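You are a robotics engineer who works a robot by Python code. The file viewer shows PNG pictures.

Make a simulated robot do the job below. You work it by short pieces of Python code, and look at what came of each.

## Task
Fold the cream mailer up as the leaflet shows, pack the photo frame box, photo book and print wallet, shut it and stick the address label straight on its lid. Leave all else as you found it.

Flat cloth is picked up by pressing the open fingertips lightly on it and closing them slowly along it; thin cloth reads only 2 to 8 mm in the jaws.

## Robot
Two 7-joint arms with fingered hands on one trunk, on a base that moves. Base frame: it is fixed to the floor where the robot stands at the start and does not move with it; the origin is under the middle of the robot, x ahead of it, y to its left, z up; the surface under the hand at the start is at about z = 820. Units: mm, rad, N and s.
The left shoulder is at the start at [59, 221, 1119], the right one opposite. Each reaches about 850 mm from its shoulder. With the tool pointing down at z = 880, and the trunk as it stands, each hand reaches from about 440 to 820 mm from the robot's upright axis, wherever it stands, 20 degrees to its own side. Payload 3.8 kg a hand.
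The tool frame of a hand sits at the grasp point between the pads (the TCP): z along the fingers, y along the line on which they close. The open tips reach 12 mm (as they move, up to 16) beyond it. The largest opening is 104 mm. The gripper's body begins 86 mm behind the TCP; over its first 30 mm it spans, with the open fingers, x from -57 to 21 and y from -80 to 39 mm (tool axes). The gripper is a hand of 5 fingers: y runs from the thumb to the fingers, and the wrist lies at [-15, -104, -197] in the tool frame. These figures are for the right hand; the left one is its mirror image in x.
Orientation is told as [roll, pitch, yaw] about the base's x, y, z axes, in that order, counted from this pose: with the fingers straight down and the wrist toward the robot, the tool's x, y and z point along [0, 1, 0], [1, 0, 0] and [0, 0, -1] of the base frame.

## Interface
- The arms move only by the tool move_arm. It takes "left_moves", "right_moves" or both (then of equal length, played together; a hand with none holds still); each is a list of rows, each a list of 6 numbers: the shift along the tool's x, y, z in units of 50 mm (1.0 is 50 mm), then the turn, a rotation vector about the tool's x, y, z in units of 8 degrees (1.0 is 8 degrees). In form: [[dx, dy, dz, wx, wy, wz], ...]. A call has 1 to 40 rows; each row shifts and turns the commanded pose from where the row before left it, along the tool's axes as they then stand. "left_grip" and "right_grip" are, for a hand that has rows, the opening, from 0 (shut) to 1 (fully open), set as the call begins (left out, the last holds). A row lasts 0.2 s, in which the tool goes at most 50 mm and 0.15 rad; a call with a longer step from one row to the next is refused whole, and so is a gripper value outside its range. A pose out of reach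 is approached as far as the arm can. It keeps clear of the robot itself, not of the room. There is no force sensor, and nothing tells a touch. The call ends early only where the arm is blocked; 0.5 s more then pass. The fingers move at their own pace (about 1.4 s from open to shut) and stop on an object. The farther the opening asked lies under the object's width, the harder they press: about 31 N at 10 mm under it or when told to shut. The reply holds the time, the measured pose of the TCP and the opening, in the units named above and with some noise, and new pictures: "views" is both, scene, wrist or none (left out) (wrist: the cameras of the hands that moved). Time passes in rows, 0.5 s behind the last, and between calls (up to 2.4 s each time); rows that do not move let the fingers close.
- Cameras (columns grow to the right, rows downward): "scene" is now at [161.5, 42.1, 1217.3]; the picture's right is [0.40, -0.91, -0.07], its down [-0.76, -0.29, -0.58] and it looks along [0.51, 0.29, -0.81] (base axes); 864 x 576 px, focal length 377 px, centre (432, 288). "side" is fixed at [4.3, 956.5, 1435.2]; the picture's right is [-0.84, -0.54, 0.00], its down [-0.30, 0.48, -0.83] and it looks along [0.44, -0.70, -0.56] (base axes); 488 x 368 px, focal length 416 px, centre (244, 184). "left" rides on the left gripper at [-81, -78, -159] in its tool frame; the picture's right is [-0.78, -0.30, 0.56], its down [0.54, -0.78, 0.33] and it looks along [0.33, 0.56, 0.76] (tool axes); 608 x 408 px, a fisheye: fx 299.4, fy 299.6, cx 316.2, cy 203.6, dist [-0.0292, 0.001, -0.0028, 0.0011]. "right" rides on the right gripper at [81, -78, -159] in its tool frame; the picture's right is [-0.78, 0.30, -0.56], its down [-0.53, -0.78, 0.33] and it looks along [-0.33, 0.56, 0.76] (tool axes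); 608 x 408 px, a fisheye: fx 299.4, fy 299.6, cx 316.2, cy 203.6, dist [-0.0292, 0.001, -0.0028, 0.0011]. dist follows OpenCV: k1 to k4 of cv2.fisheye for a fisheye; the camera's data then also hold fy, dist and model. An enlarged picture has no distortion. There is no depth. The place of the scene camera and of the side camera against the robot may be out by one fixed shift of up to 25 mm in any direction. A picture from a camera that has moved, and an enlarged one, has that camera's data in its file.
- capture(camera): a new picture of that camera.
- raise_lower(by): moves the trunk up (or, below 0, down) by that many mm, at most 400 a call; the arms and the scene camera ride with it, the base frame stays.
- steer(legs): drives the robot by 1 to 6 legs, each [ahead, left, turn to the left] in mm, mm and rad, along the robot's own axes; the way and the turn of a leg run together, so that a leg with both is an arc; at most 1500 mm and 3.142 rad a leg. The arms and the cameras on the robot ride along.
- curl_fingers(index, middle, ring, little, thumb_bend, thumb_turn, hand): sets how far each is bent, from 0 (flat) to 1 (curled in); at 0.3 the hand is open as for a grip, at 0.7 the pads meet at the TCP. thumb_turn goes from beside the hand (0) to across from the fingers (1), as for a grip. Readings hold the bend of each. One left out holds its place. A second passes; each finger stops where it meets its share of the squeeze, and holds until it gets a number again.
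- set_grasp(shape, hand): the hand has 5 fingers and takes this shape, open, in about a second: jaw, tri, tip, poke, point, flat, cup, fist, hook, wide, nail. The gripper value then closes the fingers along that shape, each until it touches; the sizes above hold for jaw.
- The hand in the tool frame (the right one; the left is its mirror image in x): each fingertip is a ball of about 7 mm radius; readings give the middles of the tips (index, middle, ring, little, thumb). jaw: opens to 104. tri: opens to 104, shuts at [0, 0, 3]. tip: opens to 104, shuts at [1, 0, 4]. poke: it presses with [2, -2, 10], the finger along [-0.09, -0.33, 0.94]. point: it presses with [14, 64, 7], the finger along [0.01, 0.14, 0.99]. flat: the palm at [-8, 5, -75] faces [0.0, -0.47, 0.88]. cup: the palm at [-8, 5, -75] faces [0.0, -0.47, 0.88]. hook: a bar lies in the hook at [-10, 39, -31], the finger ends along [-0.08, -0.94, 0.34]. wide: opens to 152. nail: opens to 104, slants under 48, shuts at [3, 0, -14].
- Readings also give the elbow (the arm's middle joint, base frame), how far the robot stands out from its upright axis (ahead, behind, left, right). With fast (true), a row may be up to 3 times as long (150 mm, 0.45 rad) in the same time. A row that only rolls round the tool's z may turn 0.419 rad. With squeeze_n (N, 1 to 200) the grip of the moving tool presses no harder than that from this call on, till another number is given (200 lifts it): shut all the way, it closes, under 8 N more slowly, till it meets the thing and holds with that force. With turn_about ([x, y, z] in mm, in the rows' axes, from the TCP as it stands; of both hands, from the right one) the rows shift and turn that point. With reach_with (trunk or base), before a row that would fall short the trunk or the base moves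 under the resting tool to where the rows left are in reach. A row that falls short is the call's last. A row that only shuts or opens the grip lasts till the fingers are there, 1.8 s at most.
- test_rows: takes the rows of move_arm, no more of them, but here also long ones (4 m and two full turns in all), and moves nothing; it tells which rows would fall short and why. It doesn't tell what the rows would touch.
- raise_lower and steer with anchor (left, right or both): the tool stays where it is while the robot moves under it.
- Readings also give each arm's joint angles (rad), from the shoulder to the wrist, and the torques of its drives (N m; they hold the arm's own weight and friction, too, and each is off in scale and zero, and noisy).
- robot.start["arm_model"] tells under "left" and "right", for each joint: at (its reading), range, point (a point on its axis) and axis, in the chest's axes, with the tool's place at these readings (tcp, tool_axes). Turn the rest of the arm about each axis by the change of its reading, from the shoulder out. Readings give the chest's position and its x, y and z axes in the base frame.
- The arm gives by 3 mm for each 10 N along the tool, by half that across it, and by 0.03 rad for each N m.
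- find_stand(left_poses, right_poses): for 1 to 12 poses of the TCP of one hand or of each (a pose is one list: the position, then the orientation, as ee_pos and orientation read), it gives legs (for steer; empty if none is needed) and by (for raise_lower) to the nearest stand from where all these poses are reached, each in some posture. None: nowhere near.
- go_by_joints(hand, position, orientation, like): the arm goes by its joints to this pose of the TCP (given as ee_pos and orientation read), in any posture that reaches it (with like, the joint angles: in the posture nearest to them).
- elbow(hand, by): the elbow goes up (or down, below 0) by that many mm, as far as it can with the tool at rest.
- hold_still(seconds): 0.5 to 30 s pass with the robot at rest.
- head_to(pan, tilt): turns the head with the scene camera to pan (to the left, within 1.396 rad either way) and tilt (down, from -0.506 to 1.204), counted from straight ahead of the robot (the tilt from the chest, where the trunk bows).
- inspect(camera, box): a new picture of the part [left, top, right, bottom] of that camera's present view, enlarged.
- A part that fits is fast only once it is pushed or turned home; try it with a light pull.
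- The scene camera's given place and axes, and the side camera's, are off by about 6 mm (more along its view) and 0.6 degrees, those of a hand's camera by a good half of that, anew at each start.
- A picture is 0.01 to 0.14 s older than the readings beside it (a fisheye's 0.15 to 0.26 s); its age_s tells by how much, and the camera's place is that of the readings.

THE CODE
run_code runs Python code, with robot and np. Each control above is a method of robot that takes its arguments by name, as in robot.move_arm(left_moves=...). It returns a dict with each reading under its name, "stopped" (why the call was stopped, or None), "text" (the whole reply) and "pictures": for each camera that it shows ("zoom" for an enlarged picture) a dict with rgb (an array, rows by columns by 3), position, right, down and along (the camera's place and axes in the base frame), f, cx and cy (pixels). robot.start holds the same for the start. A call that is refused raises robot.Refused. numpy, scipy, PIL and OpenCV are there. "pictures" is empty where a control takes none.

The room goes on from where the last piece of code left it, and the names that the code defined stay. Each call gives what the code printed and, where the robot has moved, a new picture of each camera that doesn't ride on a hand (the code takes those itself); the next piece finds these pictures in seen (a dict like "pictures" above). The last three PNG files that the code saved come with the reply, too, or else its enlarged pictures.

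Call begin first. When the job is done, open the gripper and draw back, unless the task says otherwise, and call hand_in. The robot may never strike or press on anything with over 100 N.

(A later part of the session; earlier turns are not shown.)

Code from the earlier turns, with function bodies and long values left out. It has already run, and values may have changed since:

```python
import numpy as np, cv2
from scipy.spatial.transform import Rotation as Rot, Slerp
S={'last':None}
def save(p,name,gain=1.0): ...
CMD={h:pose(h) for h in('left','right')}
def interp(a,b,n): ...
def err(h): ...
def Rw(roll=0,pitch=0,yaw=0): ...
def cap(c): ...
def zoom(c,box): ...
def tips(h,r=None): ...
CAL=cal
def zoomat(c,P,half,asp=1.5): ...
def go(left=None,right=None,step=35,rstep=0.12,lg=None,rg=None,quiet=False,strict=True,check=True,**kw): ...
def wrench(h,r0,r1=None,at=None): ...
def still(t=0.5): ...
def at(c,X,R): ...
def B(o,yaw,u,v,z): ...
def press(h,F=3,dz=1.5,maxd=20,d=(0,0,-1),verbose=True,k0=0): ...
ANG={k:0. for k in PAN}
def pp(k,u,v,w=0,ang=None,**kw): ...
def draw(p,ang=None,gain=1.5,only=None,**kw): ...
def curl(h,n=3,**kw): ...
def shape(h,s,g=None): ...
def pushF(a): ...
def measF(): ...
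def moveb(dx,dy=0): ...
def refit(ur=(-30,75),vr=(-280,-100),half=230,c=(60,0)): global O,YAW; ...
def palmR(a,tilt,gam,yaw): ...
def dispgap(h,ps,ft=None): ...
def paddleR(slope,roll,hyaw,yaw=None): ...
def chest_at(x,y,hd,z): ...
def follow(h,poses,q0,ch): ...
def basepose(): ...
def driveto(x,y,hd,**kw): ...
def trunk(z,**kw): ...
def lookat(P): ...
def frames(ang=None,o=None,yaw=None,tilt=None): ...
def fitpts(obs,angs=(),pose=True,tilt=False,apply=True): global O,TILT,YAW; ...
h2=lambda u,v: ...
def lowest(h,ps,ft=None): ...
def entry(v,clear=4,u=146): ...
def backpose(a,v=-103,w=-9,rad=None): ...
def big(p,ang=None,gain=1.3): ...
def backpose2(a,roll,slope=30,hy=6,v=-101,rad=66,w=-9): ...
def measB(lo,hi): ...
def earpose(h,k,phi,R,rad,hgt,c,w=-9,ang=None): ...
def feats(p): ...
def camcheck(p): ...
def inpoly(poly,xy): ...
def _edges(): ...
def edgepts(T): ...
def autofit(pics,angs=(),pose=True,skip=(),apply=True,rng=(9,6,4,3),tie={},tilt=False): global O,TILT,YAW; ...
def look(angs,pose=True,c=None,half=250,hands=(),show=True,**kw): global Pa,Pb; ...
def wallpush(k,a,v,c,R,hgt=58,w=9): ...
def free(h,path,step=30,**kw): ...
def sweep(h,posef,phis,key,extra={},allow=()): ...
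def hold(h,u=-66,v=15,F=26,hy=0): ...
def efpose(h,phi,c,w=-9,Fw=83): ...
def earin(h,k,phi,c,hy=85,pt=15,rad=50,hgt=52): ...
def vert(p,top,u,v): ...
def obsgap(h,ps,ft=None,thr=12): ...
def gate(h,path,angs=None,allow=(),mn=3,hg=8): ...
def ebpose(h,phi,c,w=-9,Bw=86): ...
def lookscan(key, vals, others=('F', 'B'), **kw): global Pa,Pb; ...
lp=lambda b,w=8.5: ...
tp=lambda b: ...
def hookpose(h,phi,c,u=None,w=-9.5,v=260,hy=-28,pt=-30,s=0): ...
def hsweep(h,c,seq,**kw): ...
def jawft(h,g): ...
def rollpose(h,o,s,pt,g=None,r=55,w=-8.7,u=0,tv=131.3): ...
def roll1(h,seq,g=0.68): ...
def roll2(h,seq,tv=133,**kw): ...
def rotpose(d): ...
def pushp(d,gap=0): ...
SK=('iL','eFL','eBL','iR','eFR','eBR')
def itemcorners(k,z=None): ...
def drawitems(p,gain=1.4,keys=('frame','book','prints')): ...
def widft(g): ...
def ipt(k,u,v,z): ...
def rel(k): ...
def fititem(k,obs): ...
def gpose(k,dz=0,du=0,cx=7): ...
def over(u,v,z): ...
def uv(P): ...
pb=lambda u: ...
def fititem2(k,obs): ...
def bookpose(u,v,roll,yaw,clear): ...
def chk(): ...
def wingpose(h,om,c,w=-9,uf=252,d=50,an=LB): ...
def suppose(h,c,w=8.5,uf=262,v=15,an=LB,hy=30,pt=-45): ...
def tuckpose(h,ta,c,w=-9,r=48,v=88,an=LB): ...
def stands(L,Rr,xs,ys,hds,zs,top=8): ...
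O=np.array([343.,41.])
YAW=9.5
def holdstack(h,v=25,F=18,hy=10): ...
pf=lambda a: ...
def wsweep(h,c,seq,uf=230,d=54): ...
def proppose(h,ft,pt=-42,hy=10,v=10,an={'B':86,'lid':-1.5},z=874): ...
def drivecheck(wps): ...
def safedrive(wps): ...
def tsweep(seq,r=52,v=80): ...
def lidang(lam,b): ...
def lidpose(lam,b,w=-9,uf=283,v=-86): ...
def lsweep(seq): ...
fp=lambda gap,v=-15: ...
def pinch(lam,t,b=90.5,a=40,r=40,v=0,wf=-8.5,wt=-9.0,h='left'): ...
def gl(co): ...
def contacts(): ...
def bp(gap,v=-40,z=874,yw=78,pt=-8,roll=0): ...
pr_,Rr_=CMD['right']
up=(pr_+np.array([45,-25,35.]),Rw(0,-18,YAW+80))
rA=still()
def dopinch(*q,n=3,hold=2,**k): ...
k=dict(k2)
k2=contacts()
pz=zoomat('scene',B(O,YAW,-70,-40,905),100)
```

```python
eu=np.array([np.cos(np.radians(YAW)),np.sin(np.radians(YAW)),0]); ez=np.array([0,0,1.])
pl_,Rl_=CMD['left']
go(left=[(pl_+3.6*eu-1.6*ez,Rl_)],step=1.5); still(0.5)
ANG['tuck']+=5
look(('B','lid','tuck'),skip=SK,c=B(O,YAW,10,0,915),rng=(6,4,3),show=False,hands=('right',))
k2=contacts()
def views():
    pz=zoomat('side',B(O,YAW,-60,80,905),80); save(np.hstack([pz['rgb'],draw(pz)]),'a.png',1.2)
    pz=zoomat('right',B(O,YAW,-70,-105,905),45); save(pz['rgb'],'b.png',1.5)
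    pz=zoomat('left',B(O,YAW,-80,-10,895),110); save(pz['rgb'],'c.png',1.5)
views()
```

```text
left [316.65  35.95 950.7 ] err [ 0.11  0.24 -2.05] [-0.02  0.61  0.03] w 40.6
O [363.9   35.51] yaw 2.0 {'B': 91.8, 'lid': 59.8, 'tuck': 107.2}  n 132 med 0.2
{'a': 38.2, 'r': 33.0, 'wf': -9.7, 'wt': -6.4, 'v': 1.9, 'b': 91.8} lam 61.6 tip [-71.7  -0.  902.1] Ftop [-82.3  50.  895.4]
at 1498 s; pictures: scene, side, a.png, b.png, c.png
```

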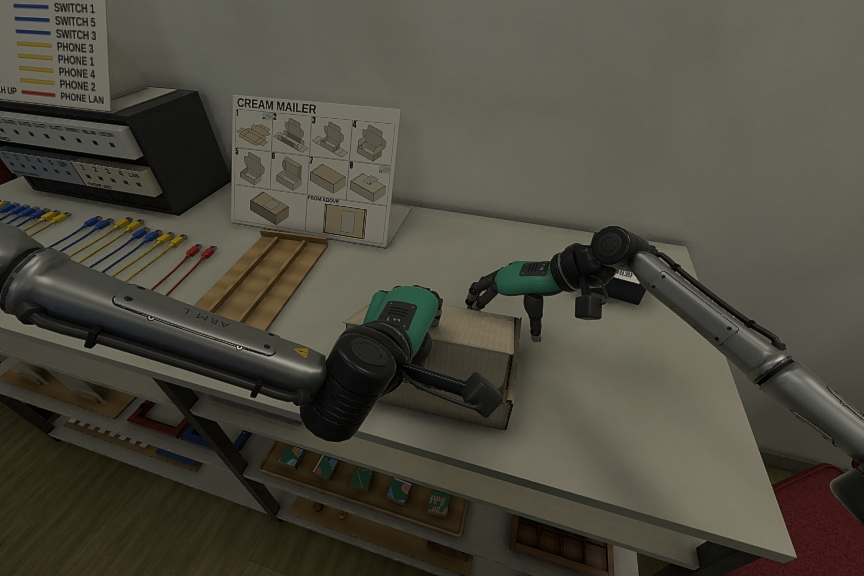

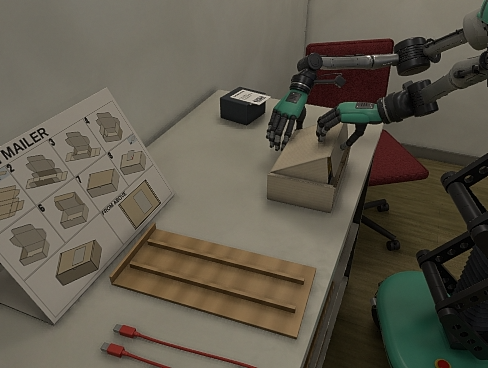

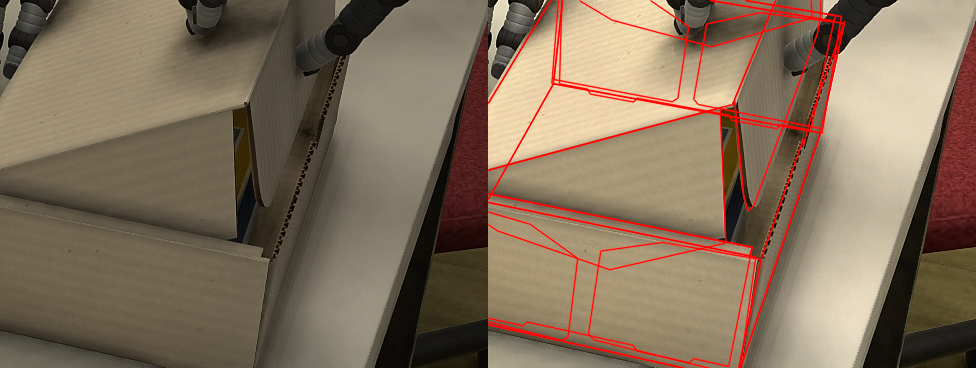

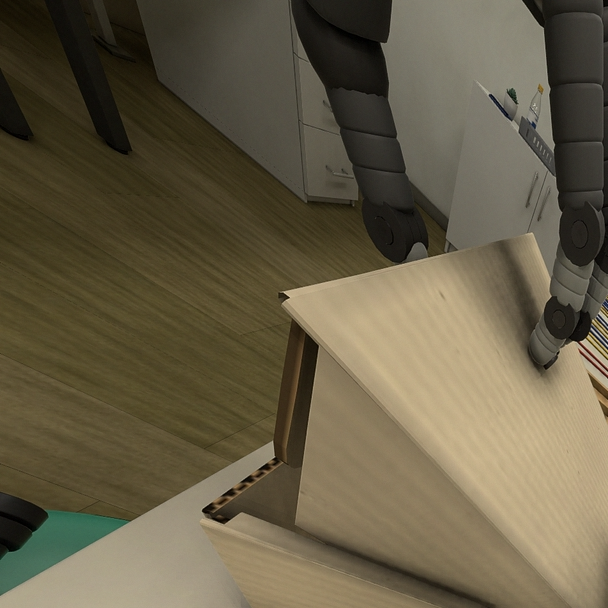

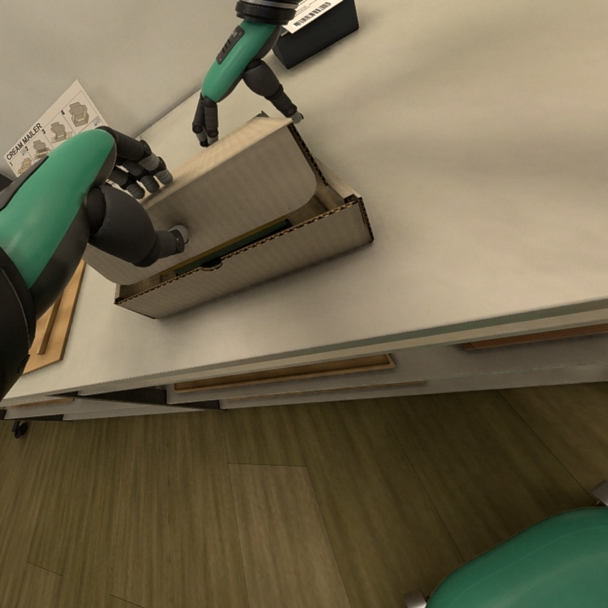

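```python
ev=np.cross(ez,eu); Hh=pp('lid',151,0,0)
def swing(ps,deg,f=1.0,c=None):
    Q=Rot.from_rotvec(-ev*np.radians(deg)).as_matrix(); Q2=Rot.from_rotvec(-ev*np.radians(deg*f)).as_matrix()
    c=np.zeros(3) if c is None else c
    X=Hh+Q@(ps[0]+ps[1]@c-Hh); return at(c,X,Q2@ps[1])
ps=CMD['left']; path=[swing(ps,d) for d in (2,4,6,8,10,11)]
print(uv(path[-1][0]+path[-1][1]@np.array(S['last']['left_fingertips'][4])))
r1=still()
go(left=path,step=6); still(0.5); print(wrench('left',r1),wrench('right',r1))
ANG['lid']+=11
look(('B','lid','tuck'),skip=SK,c=B(O,YAW,10,0,915),rng=(6,4,3),show=False,hands=('right',))
k2=contacts(); views()
```

```text
[-77.    1.6 909.5]
left [308.41  35.84 928.5 ] err [0.7  0.47 0.5 ] [-0.    0.43  0.09] w 40.6
[11.67 -0.21 -5.29] [-0.28 -0.52  0.15]
O [364.83  35.58] yaw 2.1 {'B': 92.2, 'lid': 72.5, 'tuck': 106.5}  n 170 med 0.38
{'a': 37.5, 'r': 25.2, 'wf': -16.1, 'wt': -6.7, 'v': 2.7, 'b': 92.2} lam 74.8 tip [-70.9  -0.  867.9] Ftop [-82.3  50.  895.4]
at 1500 s; pictures: scene, side, a.png, b.png, c.png
```

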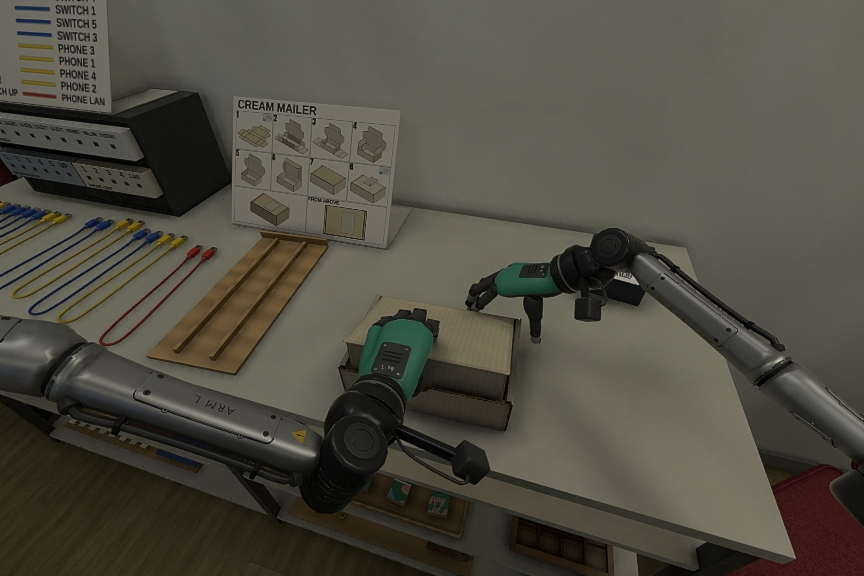

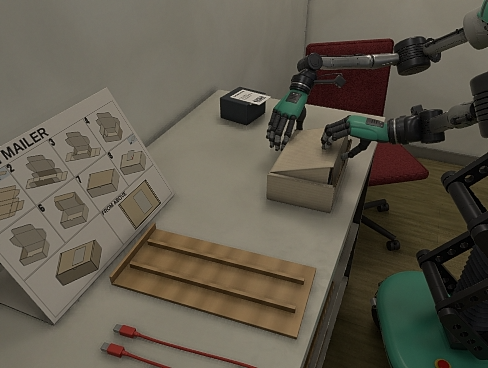

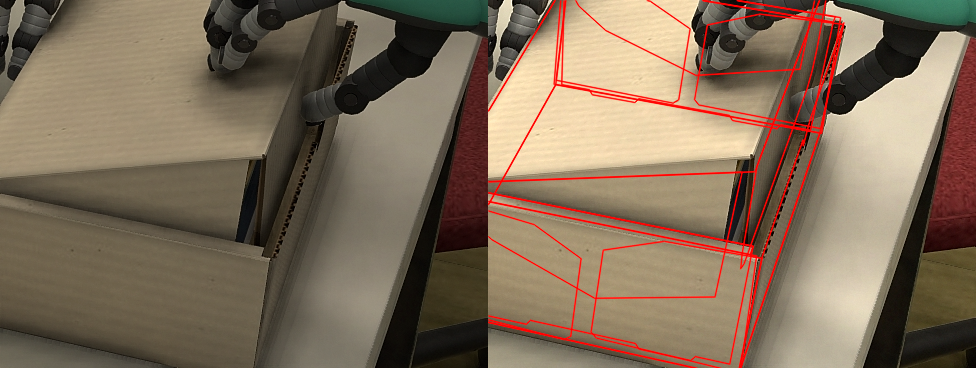

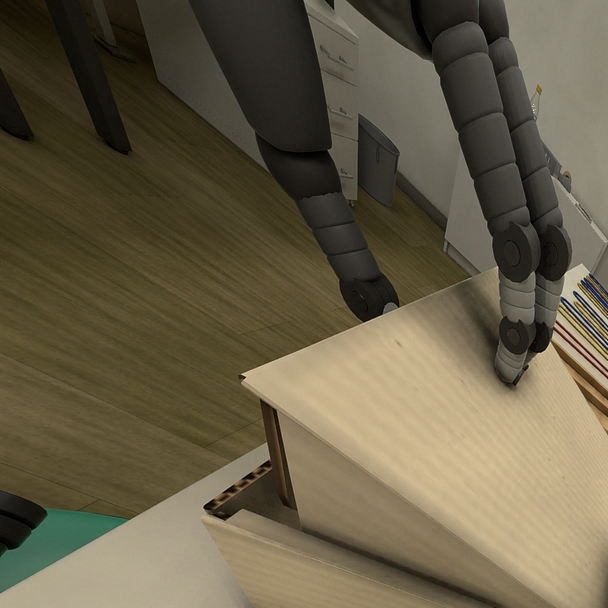

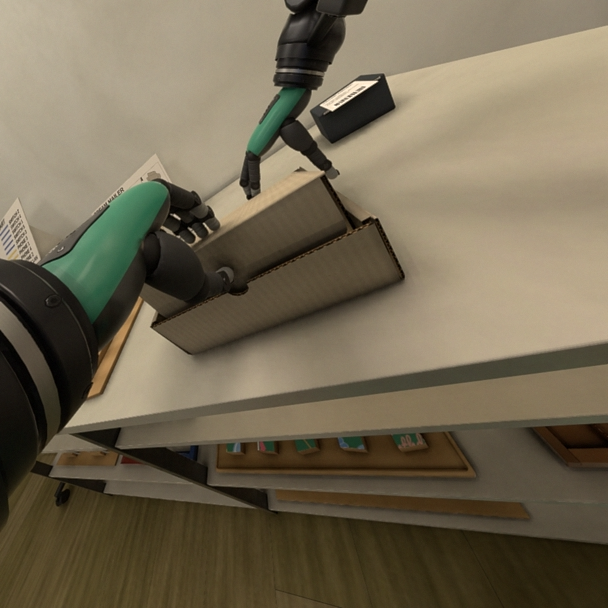

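```python
ftL=np.array(S['last']['left_fingertips']); cf=(ftL[0]+ftL[1])/2
ps=CMD['left']; Xf=ps[0]+ps[1]@cf
print(uv(Xf), np.degrees(np.arcsin(ps[1][2,1])))
path=[at(cf,Xf-ez*dz,Rw(0,-e,YAW)) for e,dz in((30,1),(22,2),(14,2.5))]
print([uv(p[0]+p[1]@ftL[4]) for p in path])
go(left=path,step=6,rstep=0.06)
curl('left',thumb_bend=0.3)
print(uv(tips('left')[0]),uv(tips('left')[4]))
ANG.update(lid=71,tuck=99)
look(('B','lid','tuck','F'),skip=SK,c=B(O,YAW,10,0,915),rng=(6,4,3),show=False,hands=('right',))
k2=contacts(); views()
```

```text
[-32.4   4.4 940.7] 34.81107195128594
[array([-81.2,   2.2, 912.4]), array([-84.6,   2.2, 918.5]), array([-86.9,   2.2, 925.4])]
left [306.58  35.85 932.1 ] err [ 1.8   0.49 -3.01] [0.28 0.03 0.15] w 38.8
left [0.55, 0.54, 0.54, 0.55, 0.34, 1.0] [[-6.5, 27.2, 3.5], [10.9, 26.2, 4.3], [27.0, 27.7, 0.9], [43.0, 28.1, -11.9], [5.4, -58.3, 0.5]]
[-30.9  -4.1 935.6] [-114.6    7.5  917.8]
O [363.48  34.18] yaw 1.7 {'B': 92.1, 'lid': 71.6, 'tuck': 100.2, 'F': 87.1}  n 134 med 0.19
{'a': 40.5, 'r': 24.3, 'wf': -9.1, 'wt': -39.5, 'v': 8.2, 'b': 92.1} lam 73.7 tip [-78.5  -0.  871.1] Ftop [-82.8  50.  895.4]
at 1504 s; pictures: scene, side, a.png, b.png, c.png
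```

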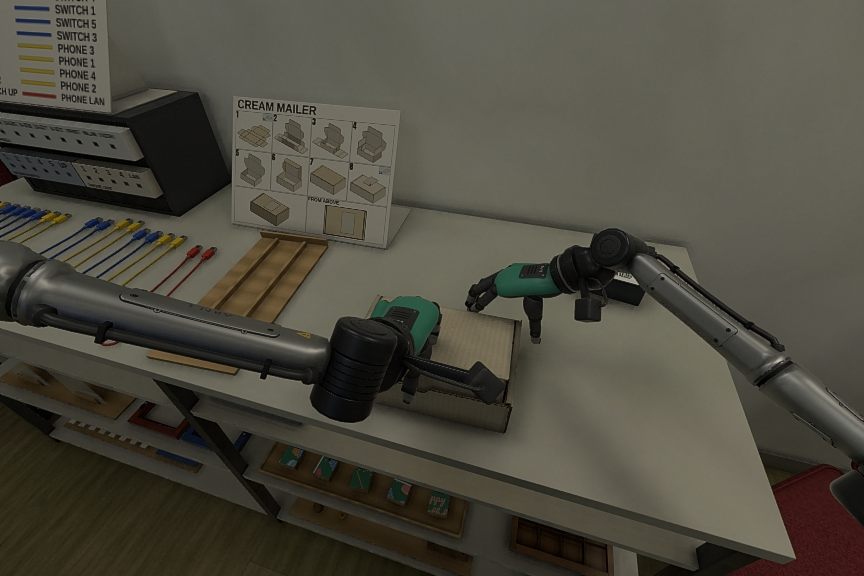

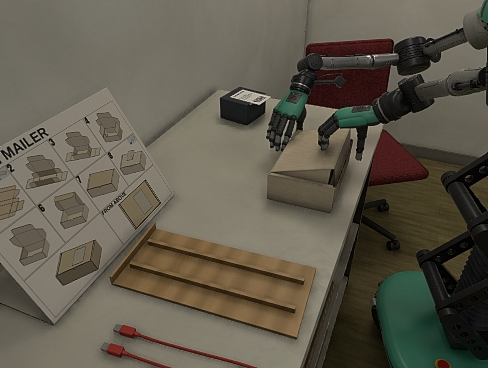

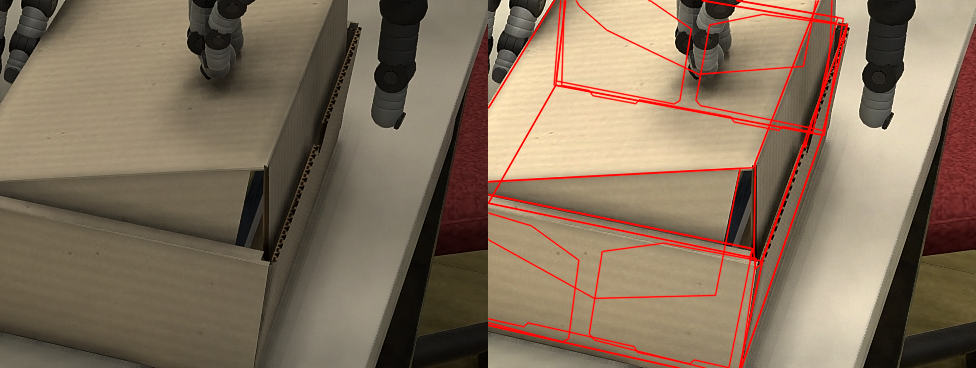

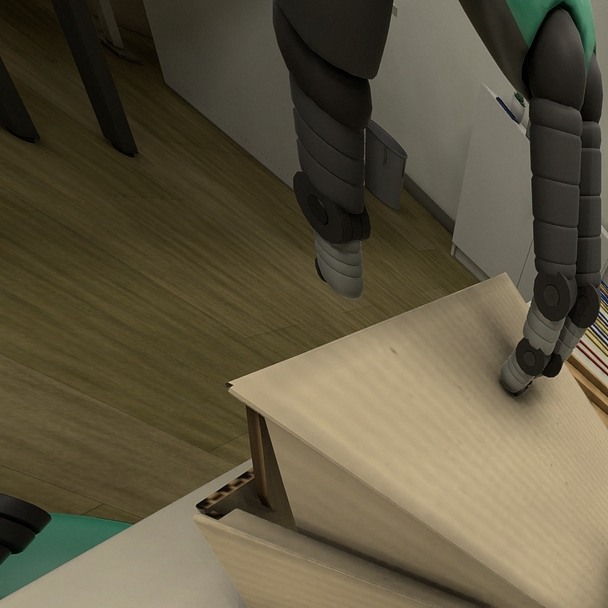

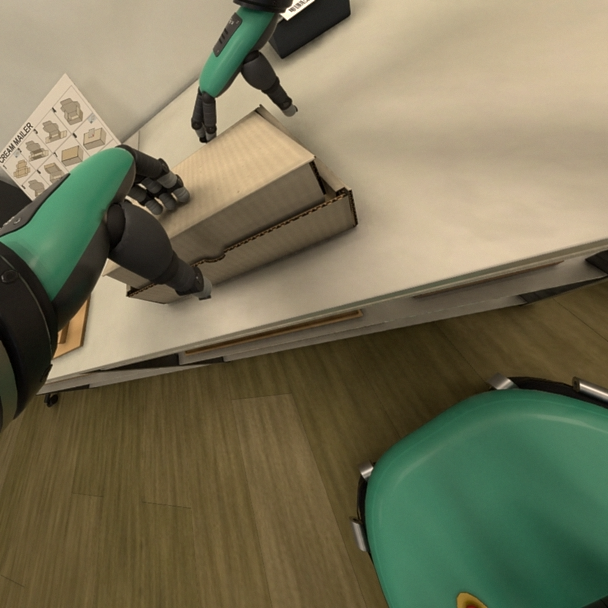

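```python
Hh=pp('lid',151,0,0); ps=CMD['left']
for tgt in (6,11,14.5):
    r1=S['last']
    go(left=[swing(ps,tgt,0.15,cf)],step=3,quiet=True); still(0.5)
    print(tgt,'fing',uv(tips('left')[0]),uv(tips('left')[1]),'dF',wrench('left',r1),'err',err('left')[0],S['last']['left_bend'])
ANG.update(lid=86,tuck=92)
look(('B','lid','F'),skip=tuple(SK)+('tuck',),c=B(O,YAW,10,0,895),rng=(6,4,3),show=False,hands=('right',))
k2=contacts(); views()
```

```text
6 fing [-34.7  -2.9 925.6] [-35.6  14.5 924.6] dF [ 1.01 -0.11 -0.46] err [ 0.62  0.4  -1.21] [0.55, 0.54, 0.54, 0.55, 0.34, 1.0]
11 fing [-35.3  -2.7 914.3] [-36.2  14.7 913.4] dF [-0.04  0.15 -0.62] err [ 2.4   0.79 -2.52] [0.55, 0.55, 0.54, 0.55, 0.34, 1.0]
14.5 fing [-36.9  -1.6 906.9] [-37.8  15.8 905.9] dF [0.39 0.17 0.04] err [ 1.97  1.82 -3.08] [0.55, 0.55, 0.54, 0.55, 0.34, 1.0]
O [362.52  33.61] yaw 1.5 {'B': 92.5, 'lid': 86.5, 'F': 86.4}  n 90 med 0.24
{'a': 41.6, 'r': 10.8, 'wf': -10.1, 'wt': -41.1, 'v': 8.5, 'b': 92.5} lam 89.0 tip [-76.9   0.  830. ] Ftop [-83.6  50.  895.4]
at 1509 s; pictures: scene, side, a.png, b.png, c.png
```

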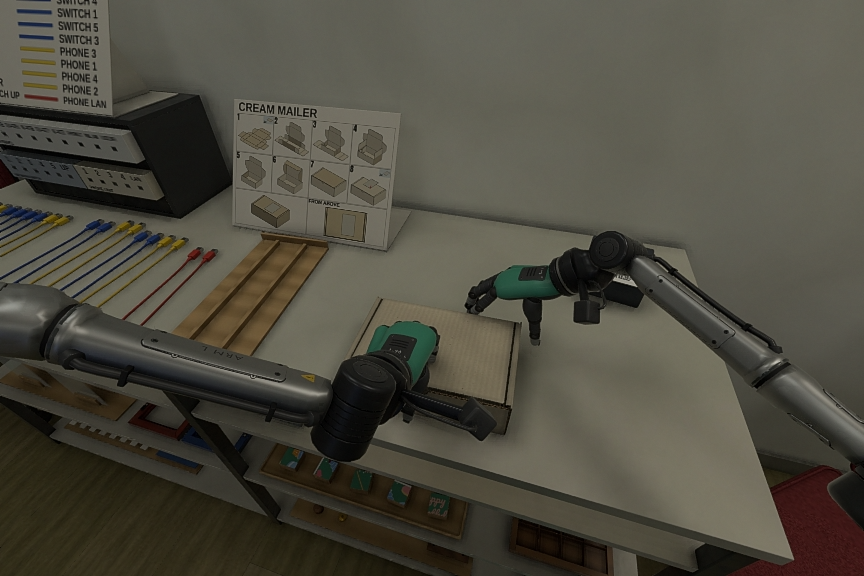

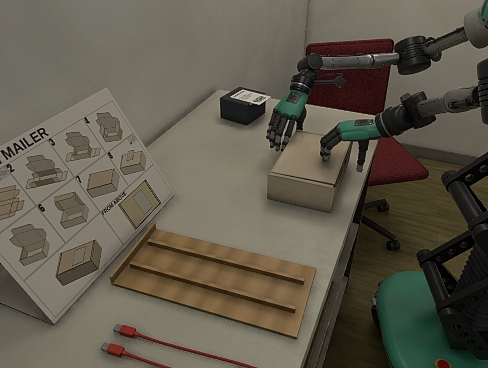

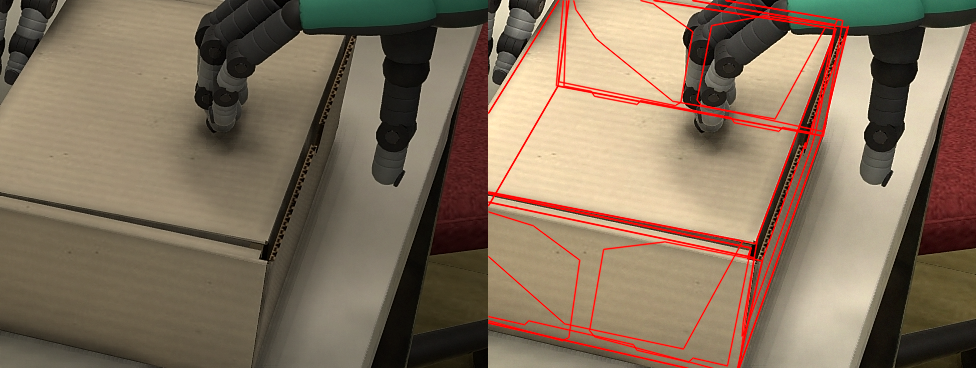

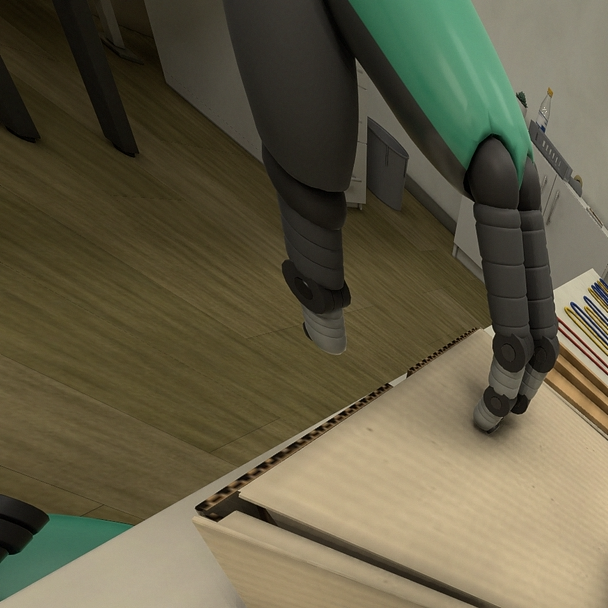

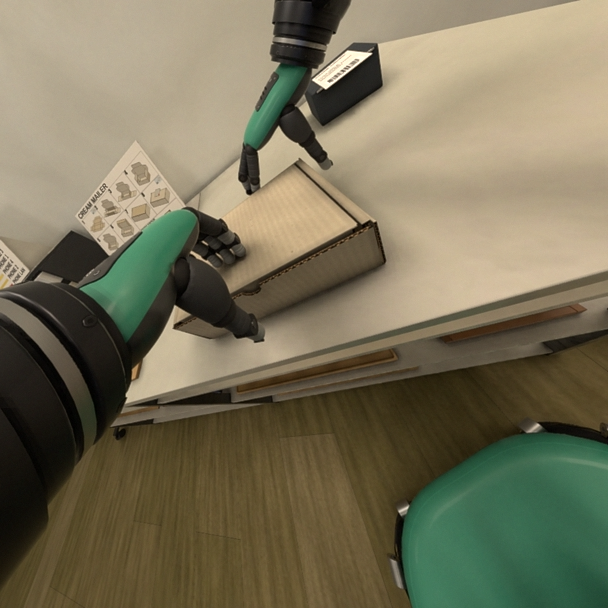

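```python
pr_,Rr_=CMD['right']; go(right=[(pr_+10*eu,Rr_)],step=5)
press('left',F=6,dz=1.5,maxd=9,k0=1)
print(S['last']['left_bend'])
look(('B','lid','F'),skip=tuple(SK)+('tuck',),c=B(O,YAW,10,0,895),rng=(6,4,3),show=False,hands=('right',))
k2=contacts(); views()
```

```text
right [461.58 -56.61 868.5 ] err [-0.19  0.75 -0.63] [-0.41 -0.17  0.14] w 104.1
left 1.5 tip [324.57  48.18 906.38] F [-1.96  0.54  1.47]
left 3.0 tip [325.64  47.29 905.28] F [-1.8   0.46  1.4 ]
left 4.5 tip [324.61  48.99 903.68] F [-2.08  0.5   1.74]
left 6.0 tip [323.67  48.24 902.28] F [-2.83  0.87  2.69]
left 7.5 tip [323.59  47.72 902.02] F [-2.51  1.06  3.26]
left 9.0 tip [323.9   47.76 901.77] F [-1.01  0.73  3.31]
[0.55, 0.55, 0.54, 0.55, 0.34, 1.0]
O [362.44  33.83] yaw 1.3 {'B': 92.4, 'lid': 86.2, 'F': 88.1}  n 106 med 0.43
{'a': 40.2, 'r': 17.1, 'wf': -4.9, 'wt': -42.4, 'v': 6.8, 'b': 92.4} lam 88.6 tip [-77.2   0.  831.2] Ftop [-81.4  50.  895.5]
at 1513 s; pictures: scene, side, a.png, b.png, c.png
```

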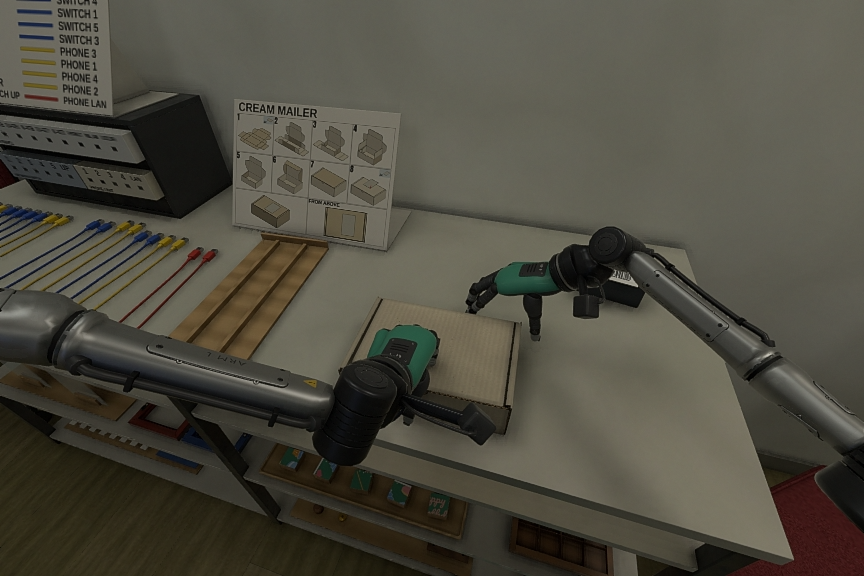

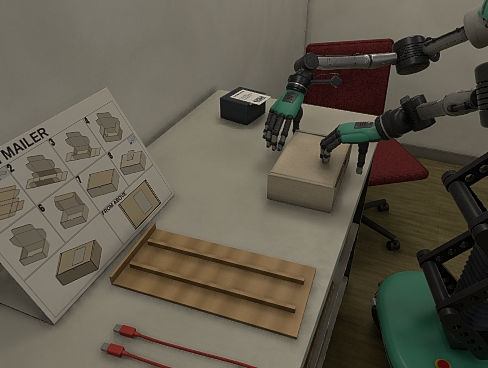

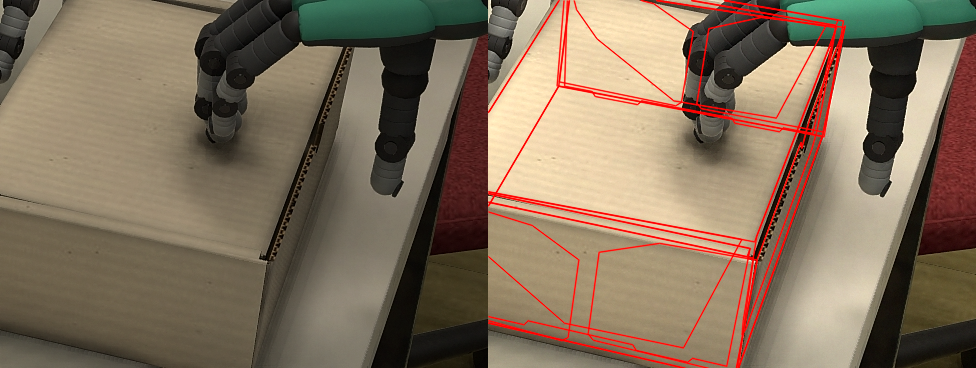

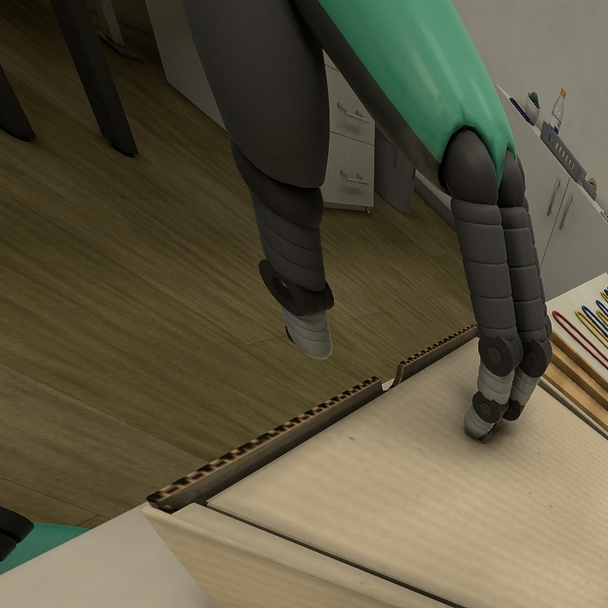

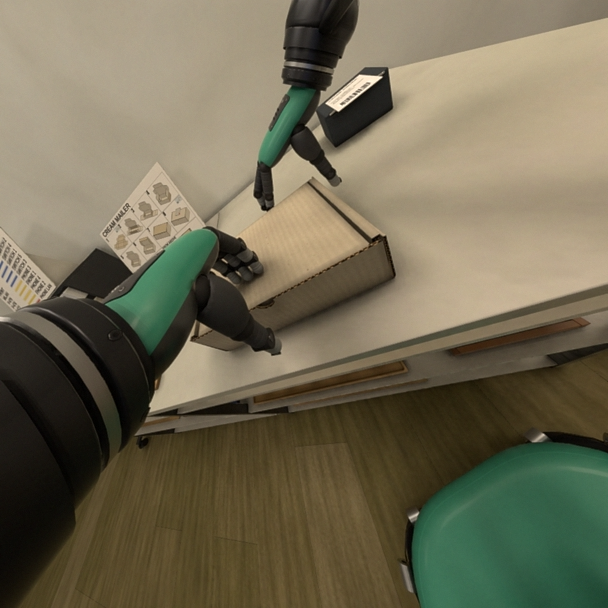

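```python
pl_,Rl_=CMD['left']
go(left=[(pl_+10*ez,Rl_)],step=2,quiet=True); go(left=[(pl_+40*ez,Rl_)],step=6); still(2)
print(uv(tips('left')[1]))
look(('B','lid','F'),skip=tuple(SK)+('tuck',),c=B(O,YAW,10,0,895),rng=(6,4,3),show=False,hands=('right',))
views()
```

```text
left [298.95  34.52 934.9 ] err [ 1.56 -0.55 -1.88] [-0.12  0.07  0.11] w 71.0
[-37.2  13.6 938.5]
O [362.52  33.79] yaw 1.3 {'B': 95.6, 'lid': 88.4, 'F': 88.4}  n 125 med 0.37
at 1517 s; pictures: scene, side, a.png, b.png, c.png
```

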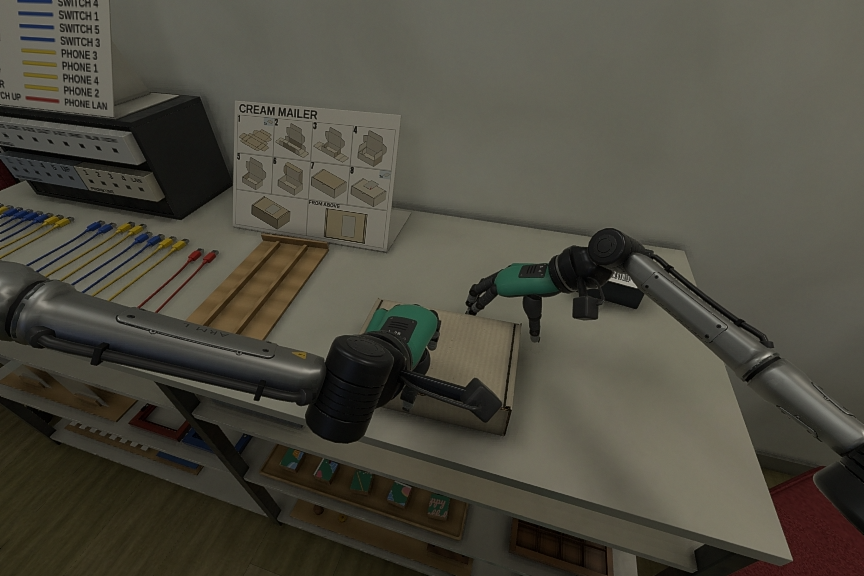

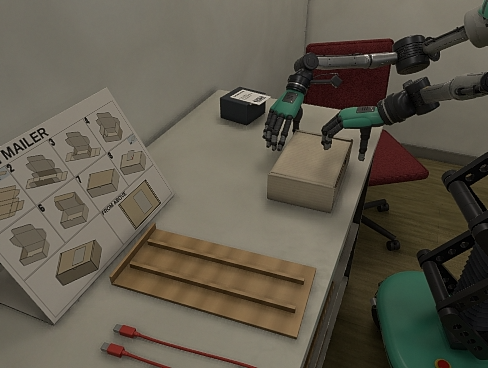

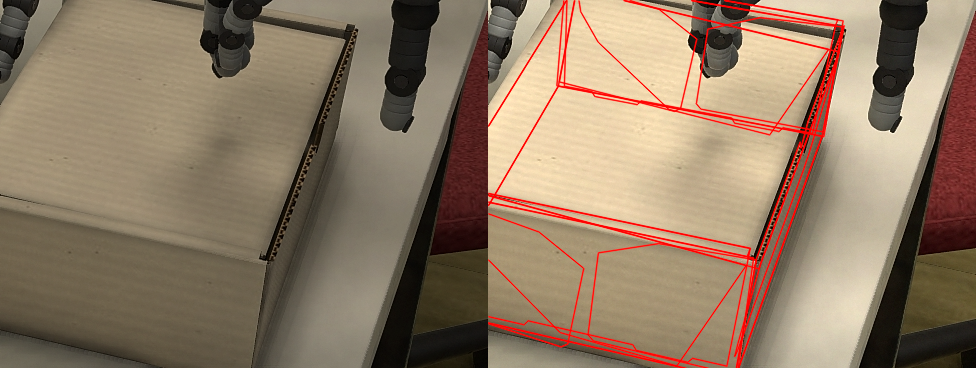

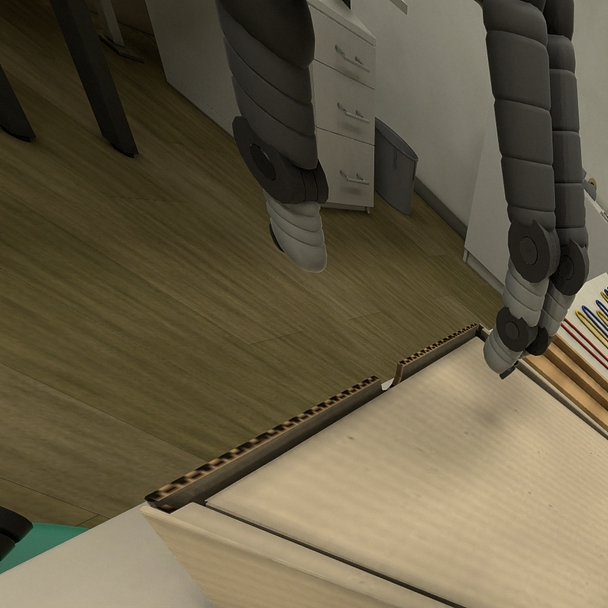

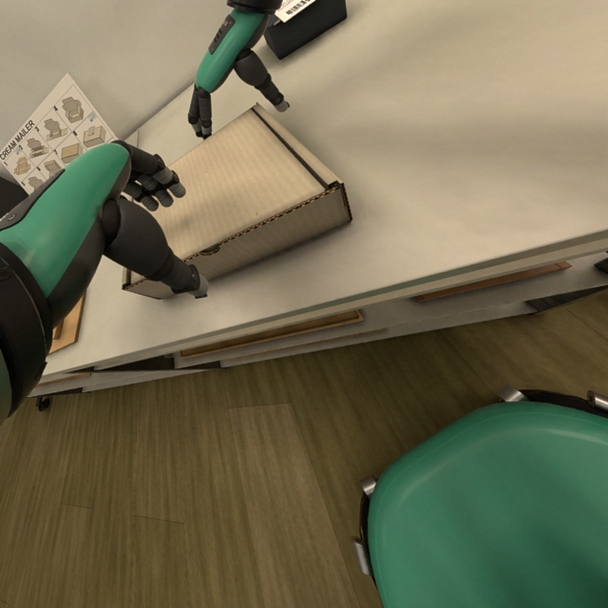

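```python
ANG.update(B=92.3,lid=89.3,tuck=87,F=87,wL=88,wR=88)
pr_,Rr_=CMD['right']
free('right',[(pr_+np.array([0,-10,80.]),Rr_),(np.array([430,-200,1000.]),Rw(0,-15,50)),(np.array([420,-300,1000.]),Rw(0,-20,20))],step=30)
pl_,Rl_=CMD['left']
free('left',[(pl_+np.array([5,60,50.]),Rw(0,-15,-5)),(np.array([300,270,1000.]),Rw(0,-20,0))],step=30)
shape('left','jaw',1.0)
pz=zoom('scene',[225,165,405,255]); save(pz['rgb'],'a.png',1.7)
pz=zoomat('scene',np.array([650,-250,880.]),90); save(pz['rgb'],'b.png',1.7)
pz=zoomat('side',np.array([650,-250,870.]),100); save(pz['rgb'],'c.png',1.5)
```

```text
right [ 421.43 -299.92 1000.6 ] err [1.43 0.08 0.6 ] [-0.14  0.07 -0.16] w 104.1
left [301.18 269.73 998.3 ] err [ 1.18 -0.27 -1.7 ] [ 0.16  0.06 -0.06] w 71.9
left jaw [0.3, 0.3, 0.3, 0.3, 0.33, 0.97] [[-5.9, 58.2, 2.6], [11.1, 58.6, 3.5], [26.6, 58.8, -0.1], [43.1, 57.3, -19.3], [-0.7, -59.0, 1.8]]
at 1526 s; pictures: scene, side, a.png, b.png, c.png
```

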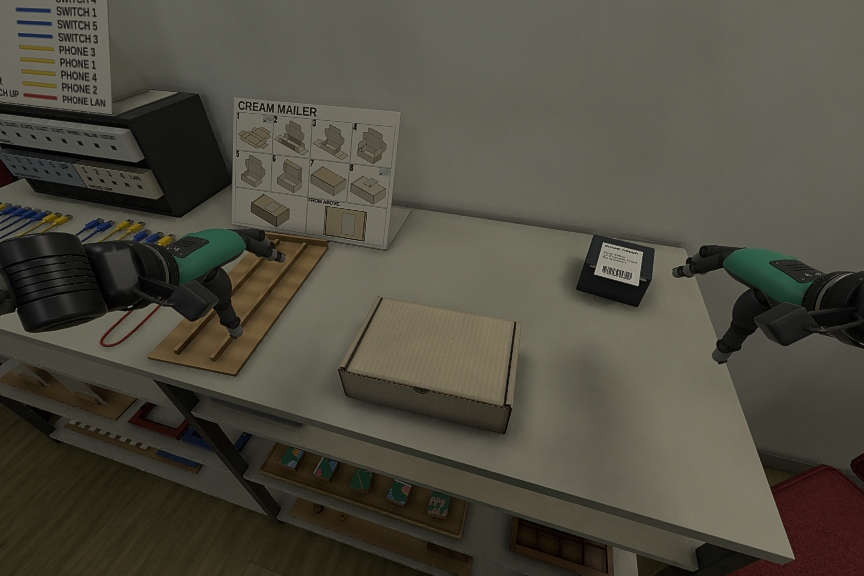

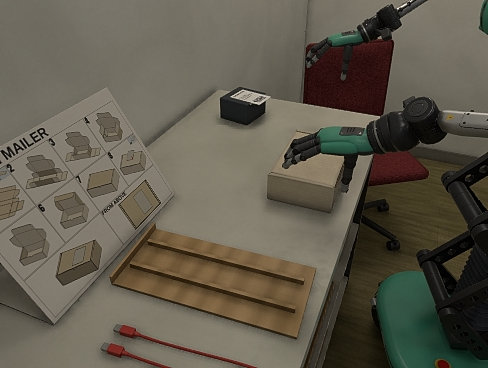

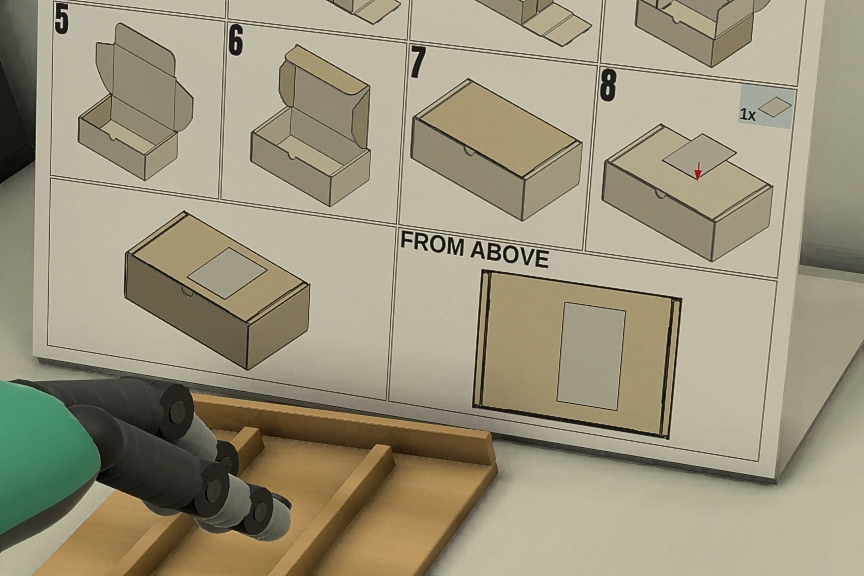

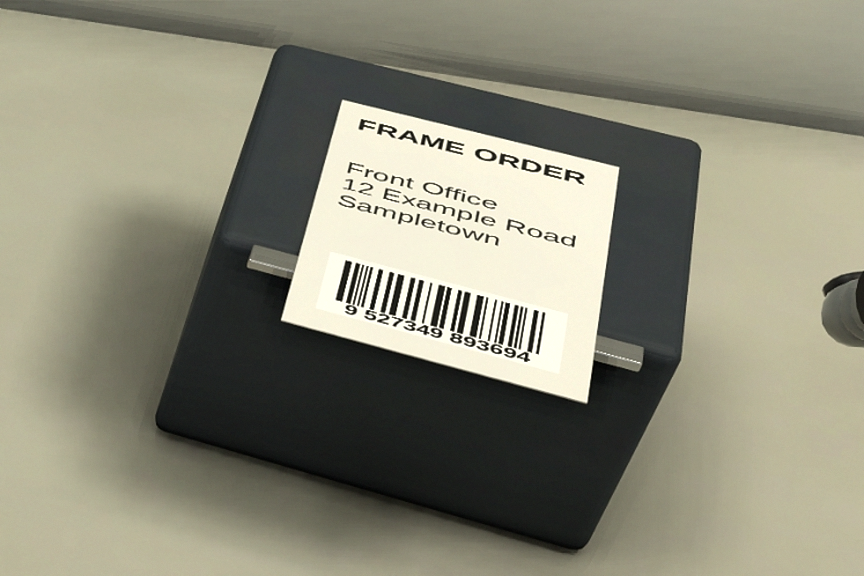

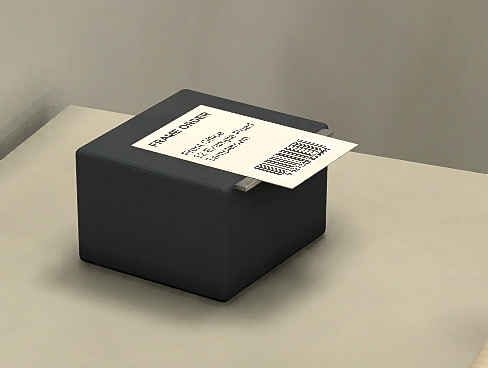

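```python
pz=zoom('scene',[318,200,372,246]); print(pz['rgb'].shape); save(pz['rgb'],'a.png',1.7); PZL=pz
Ps=zoomat('scene',np.array([650,-250,880.]),80); Pd=zoomat('side',np.array([650,-250,880.]),80); Pr=zoomat('right',np.array([650,-250,880.]),80)
save(Pr['rgb'],'b.png',1.3); save(cap('right')['rgb'],'c.png',1.3)
```

```text
(576, 864, 3)
at 1526 s; pictures: a.png, b.png, c.png
```

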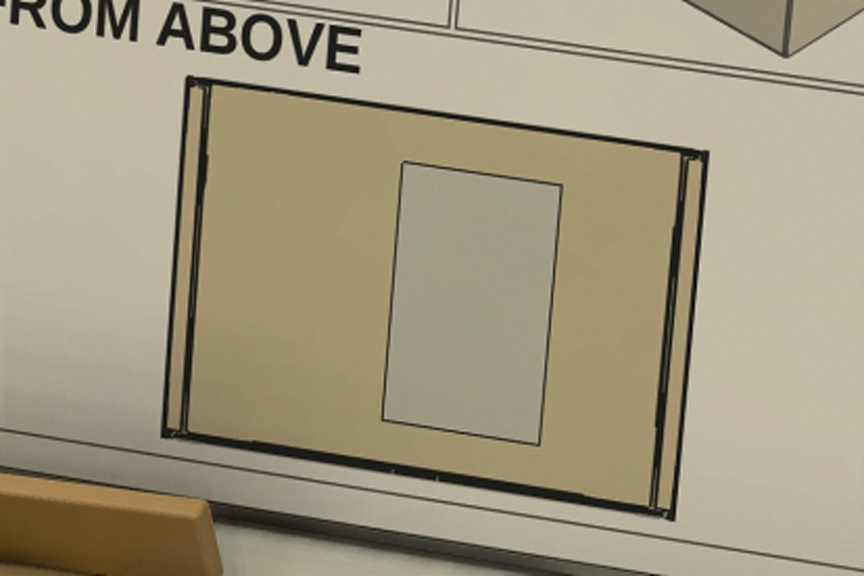

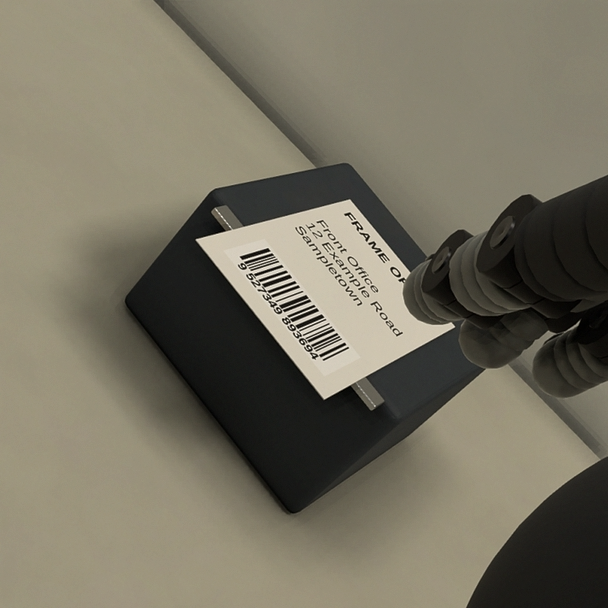

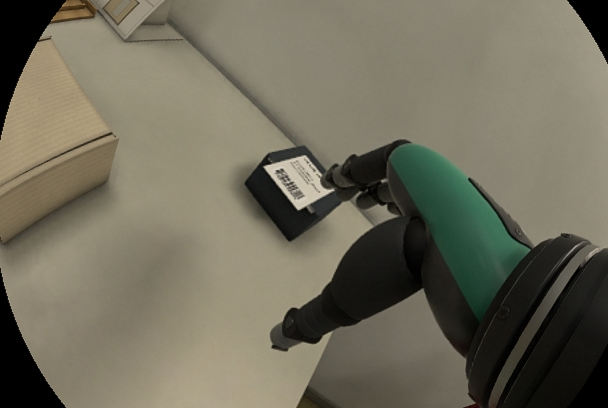

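```python
src=np.float32([[187,76],[709,152],[675,519],[162,437]]); dst=np.float32([[81,123],[81,-123],[-81,-123],[-81,123]])
Hm=cv2.getPerspectiveTransform(src,dst); lab=cv2.perspectiveTransform(np.float32([[[403,162],[563,185],[540,445],[382,419],[393,470],[438,478]]]),Hm)[0]
print(lab, lab[:4].mean(0))
def quad(p,init):
    g=cv2.GaussianBlur(cv2.cvtColor(p['rgb'],cv2.COLOR_RGB2GRAY).astype(np.float32),(0,0),1.0); init=np.array(init,float); L=[]
    for i in range(4):
        a,b=init[i],init[(i+1)%4]; t=(b-a)/np.linalg.norm(b-a); n=np.array([t[1],-t[0]]); n*=np.sign(n@(a-init.mean(0))); pts=[]
        for f in np.linspace(.06,.94,30):
            c=a+(b-a)*f; ss=np.arange(-6,6.01,.25); q=(c[None]+ss[:,None]*n).astype(np.float32)
            pr=cv2.remap(g,q[None,:,0],q[None,:,1],cv2.INTER_LINEAR)[0]; d=pr[:-4]-pr[4:]; j=d.argmax()
            if d[j]>6: pts.append(c+n*ss[j+2])
        vx,vy,x0,y0=cv2.fitLine(np.float32(pts),cv2.DIST_HUBER,0,.01,.01).ravel(); L.append(np.cross([x0,y0,1],[x0+vx,y0+vy,1]))
    C=[np.cross(L[i-1],L[i]) for i in range(4)]; return np.array([c[:2]/c[2] for c in C])+0.5
save(Ps['rgb'],'a.png',1.3); save(Pd['rgb'],'b.png',1.3)
print(CAL)
```

```text
[[ 57.3   17.98]
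 [ 57.57 -57.35]
 [-57.75 -57.09]
 [-57.28  18.3 ]
 [-79.25  11.17]
 [-79.61 -10.44]] [ -0.04 -19.54]
{'scene': (array([-0.01,  0.02,  0.34]), array([1.99, 1.2 , 1.83])), 'left': (array([ 0.14,  0.07, -0.3 ]), array([-1.97, -0.32,  2.07])), 'right': (array([-0.11,  0.14,  0.05]), array([-2.39,  3.11, -1.28])), 'side': (array([-0.34, -0.41, -0.03]), array([5.19, 0.35, 2.39]))}
at 1526 s; pictures: a.png, b.png
```

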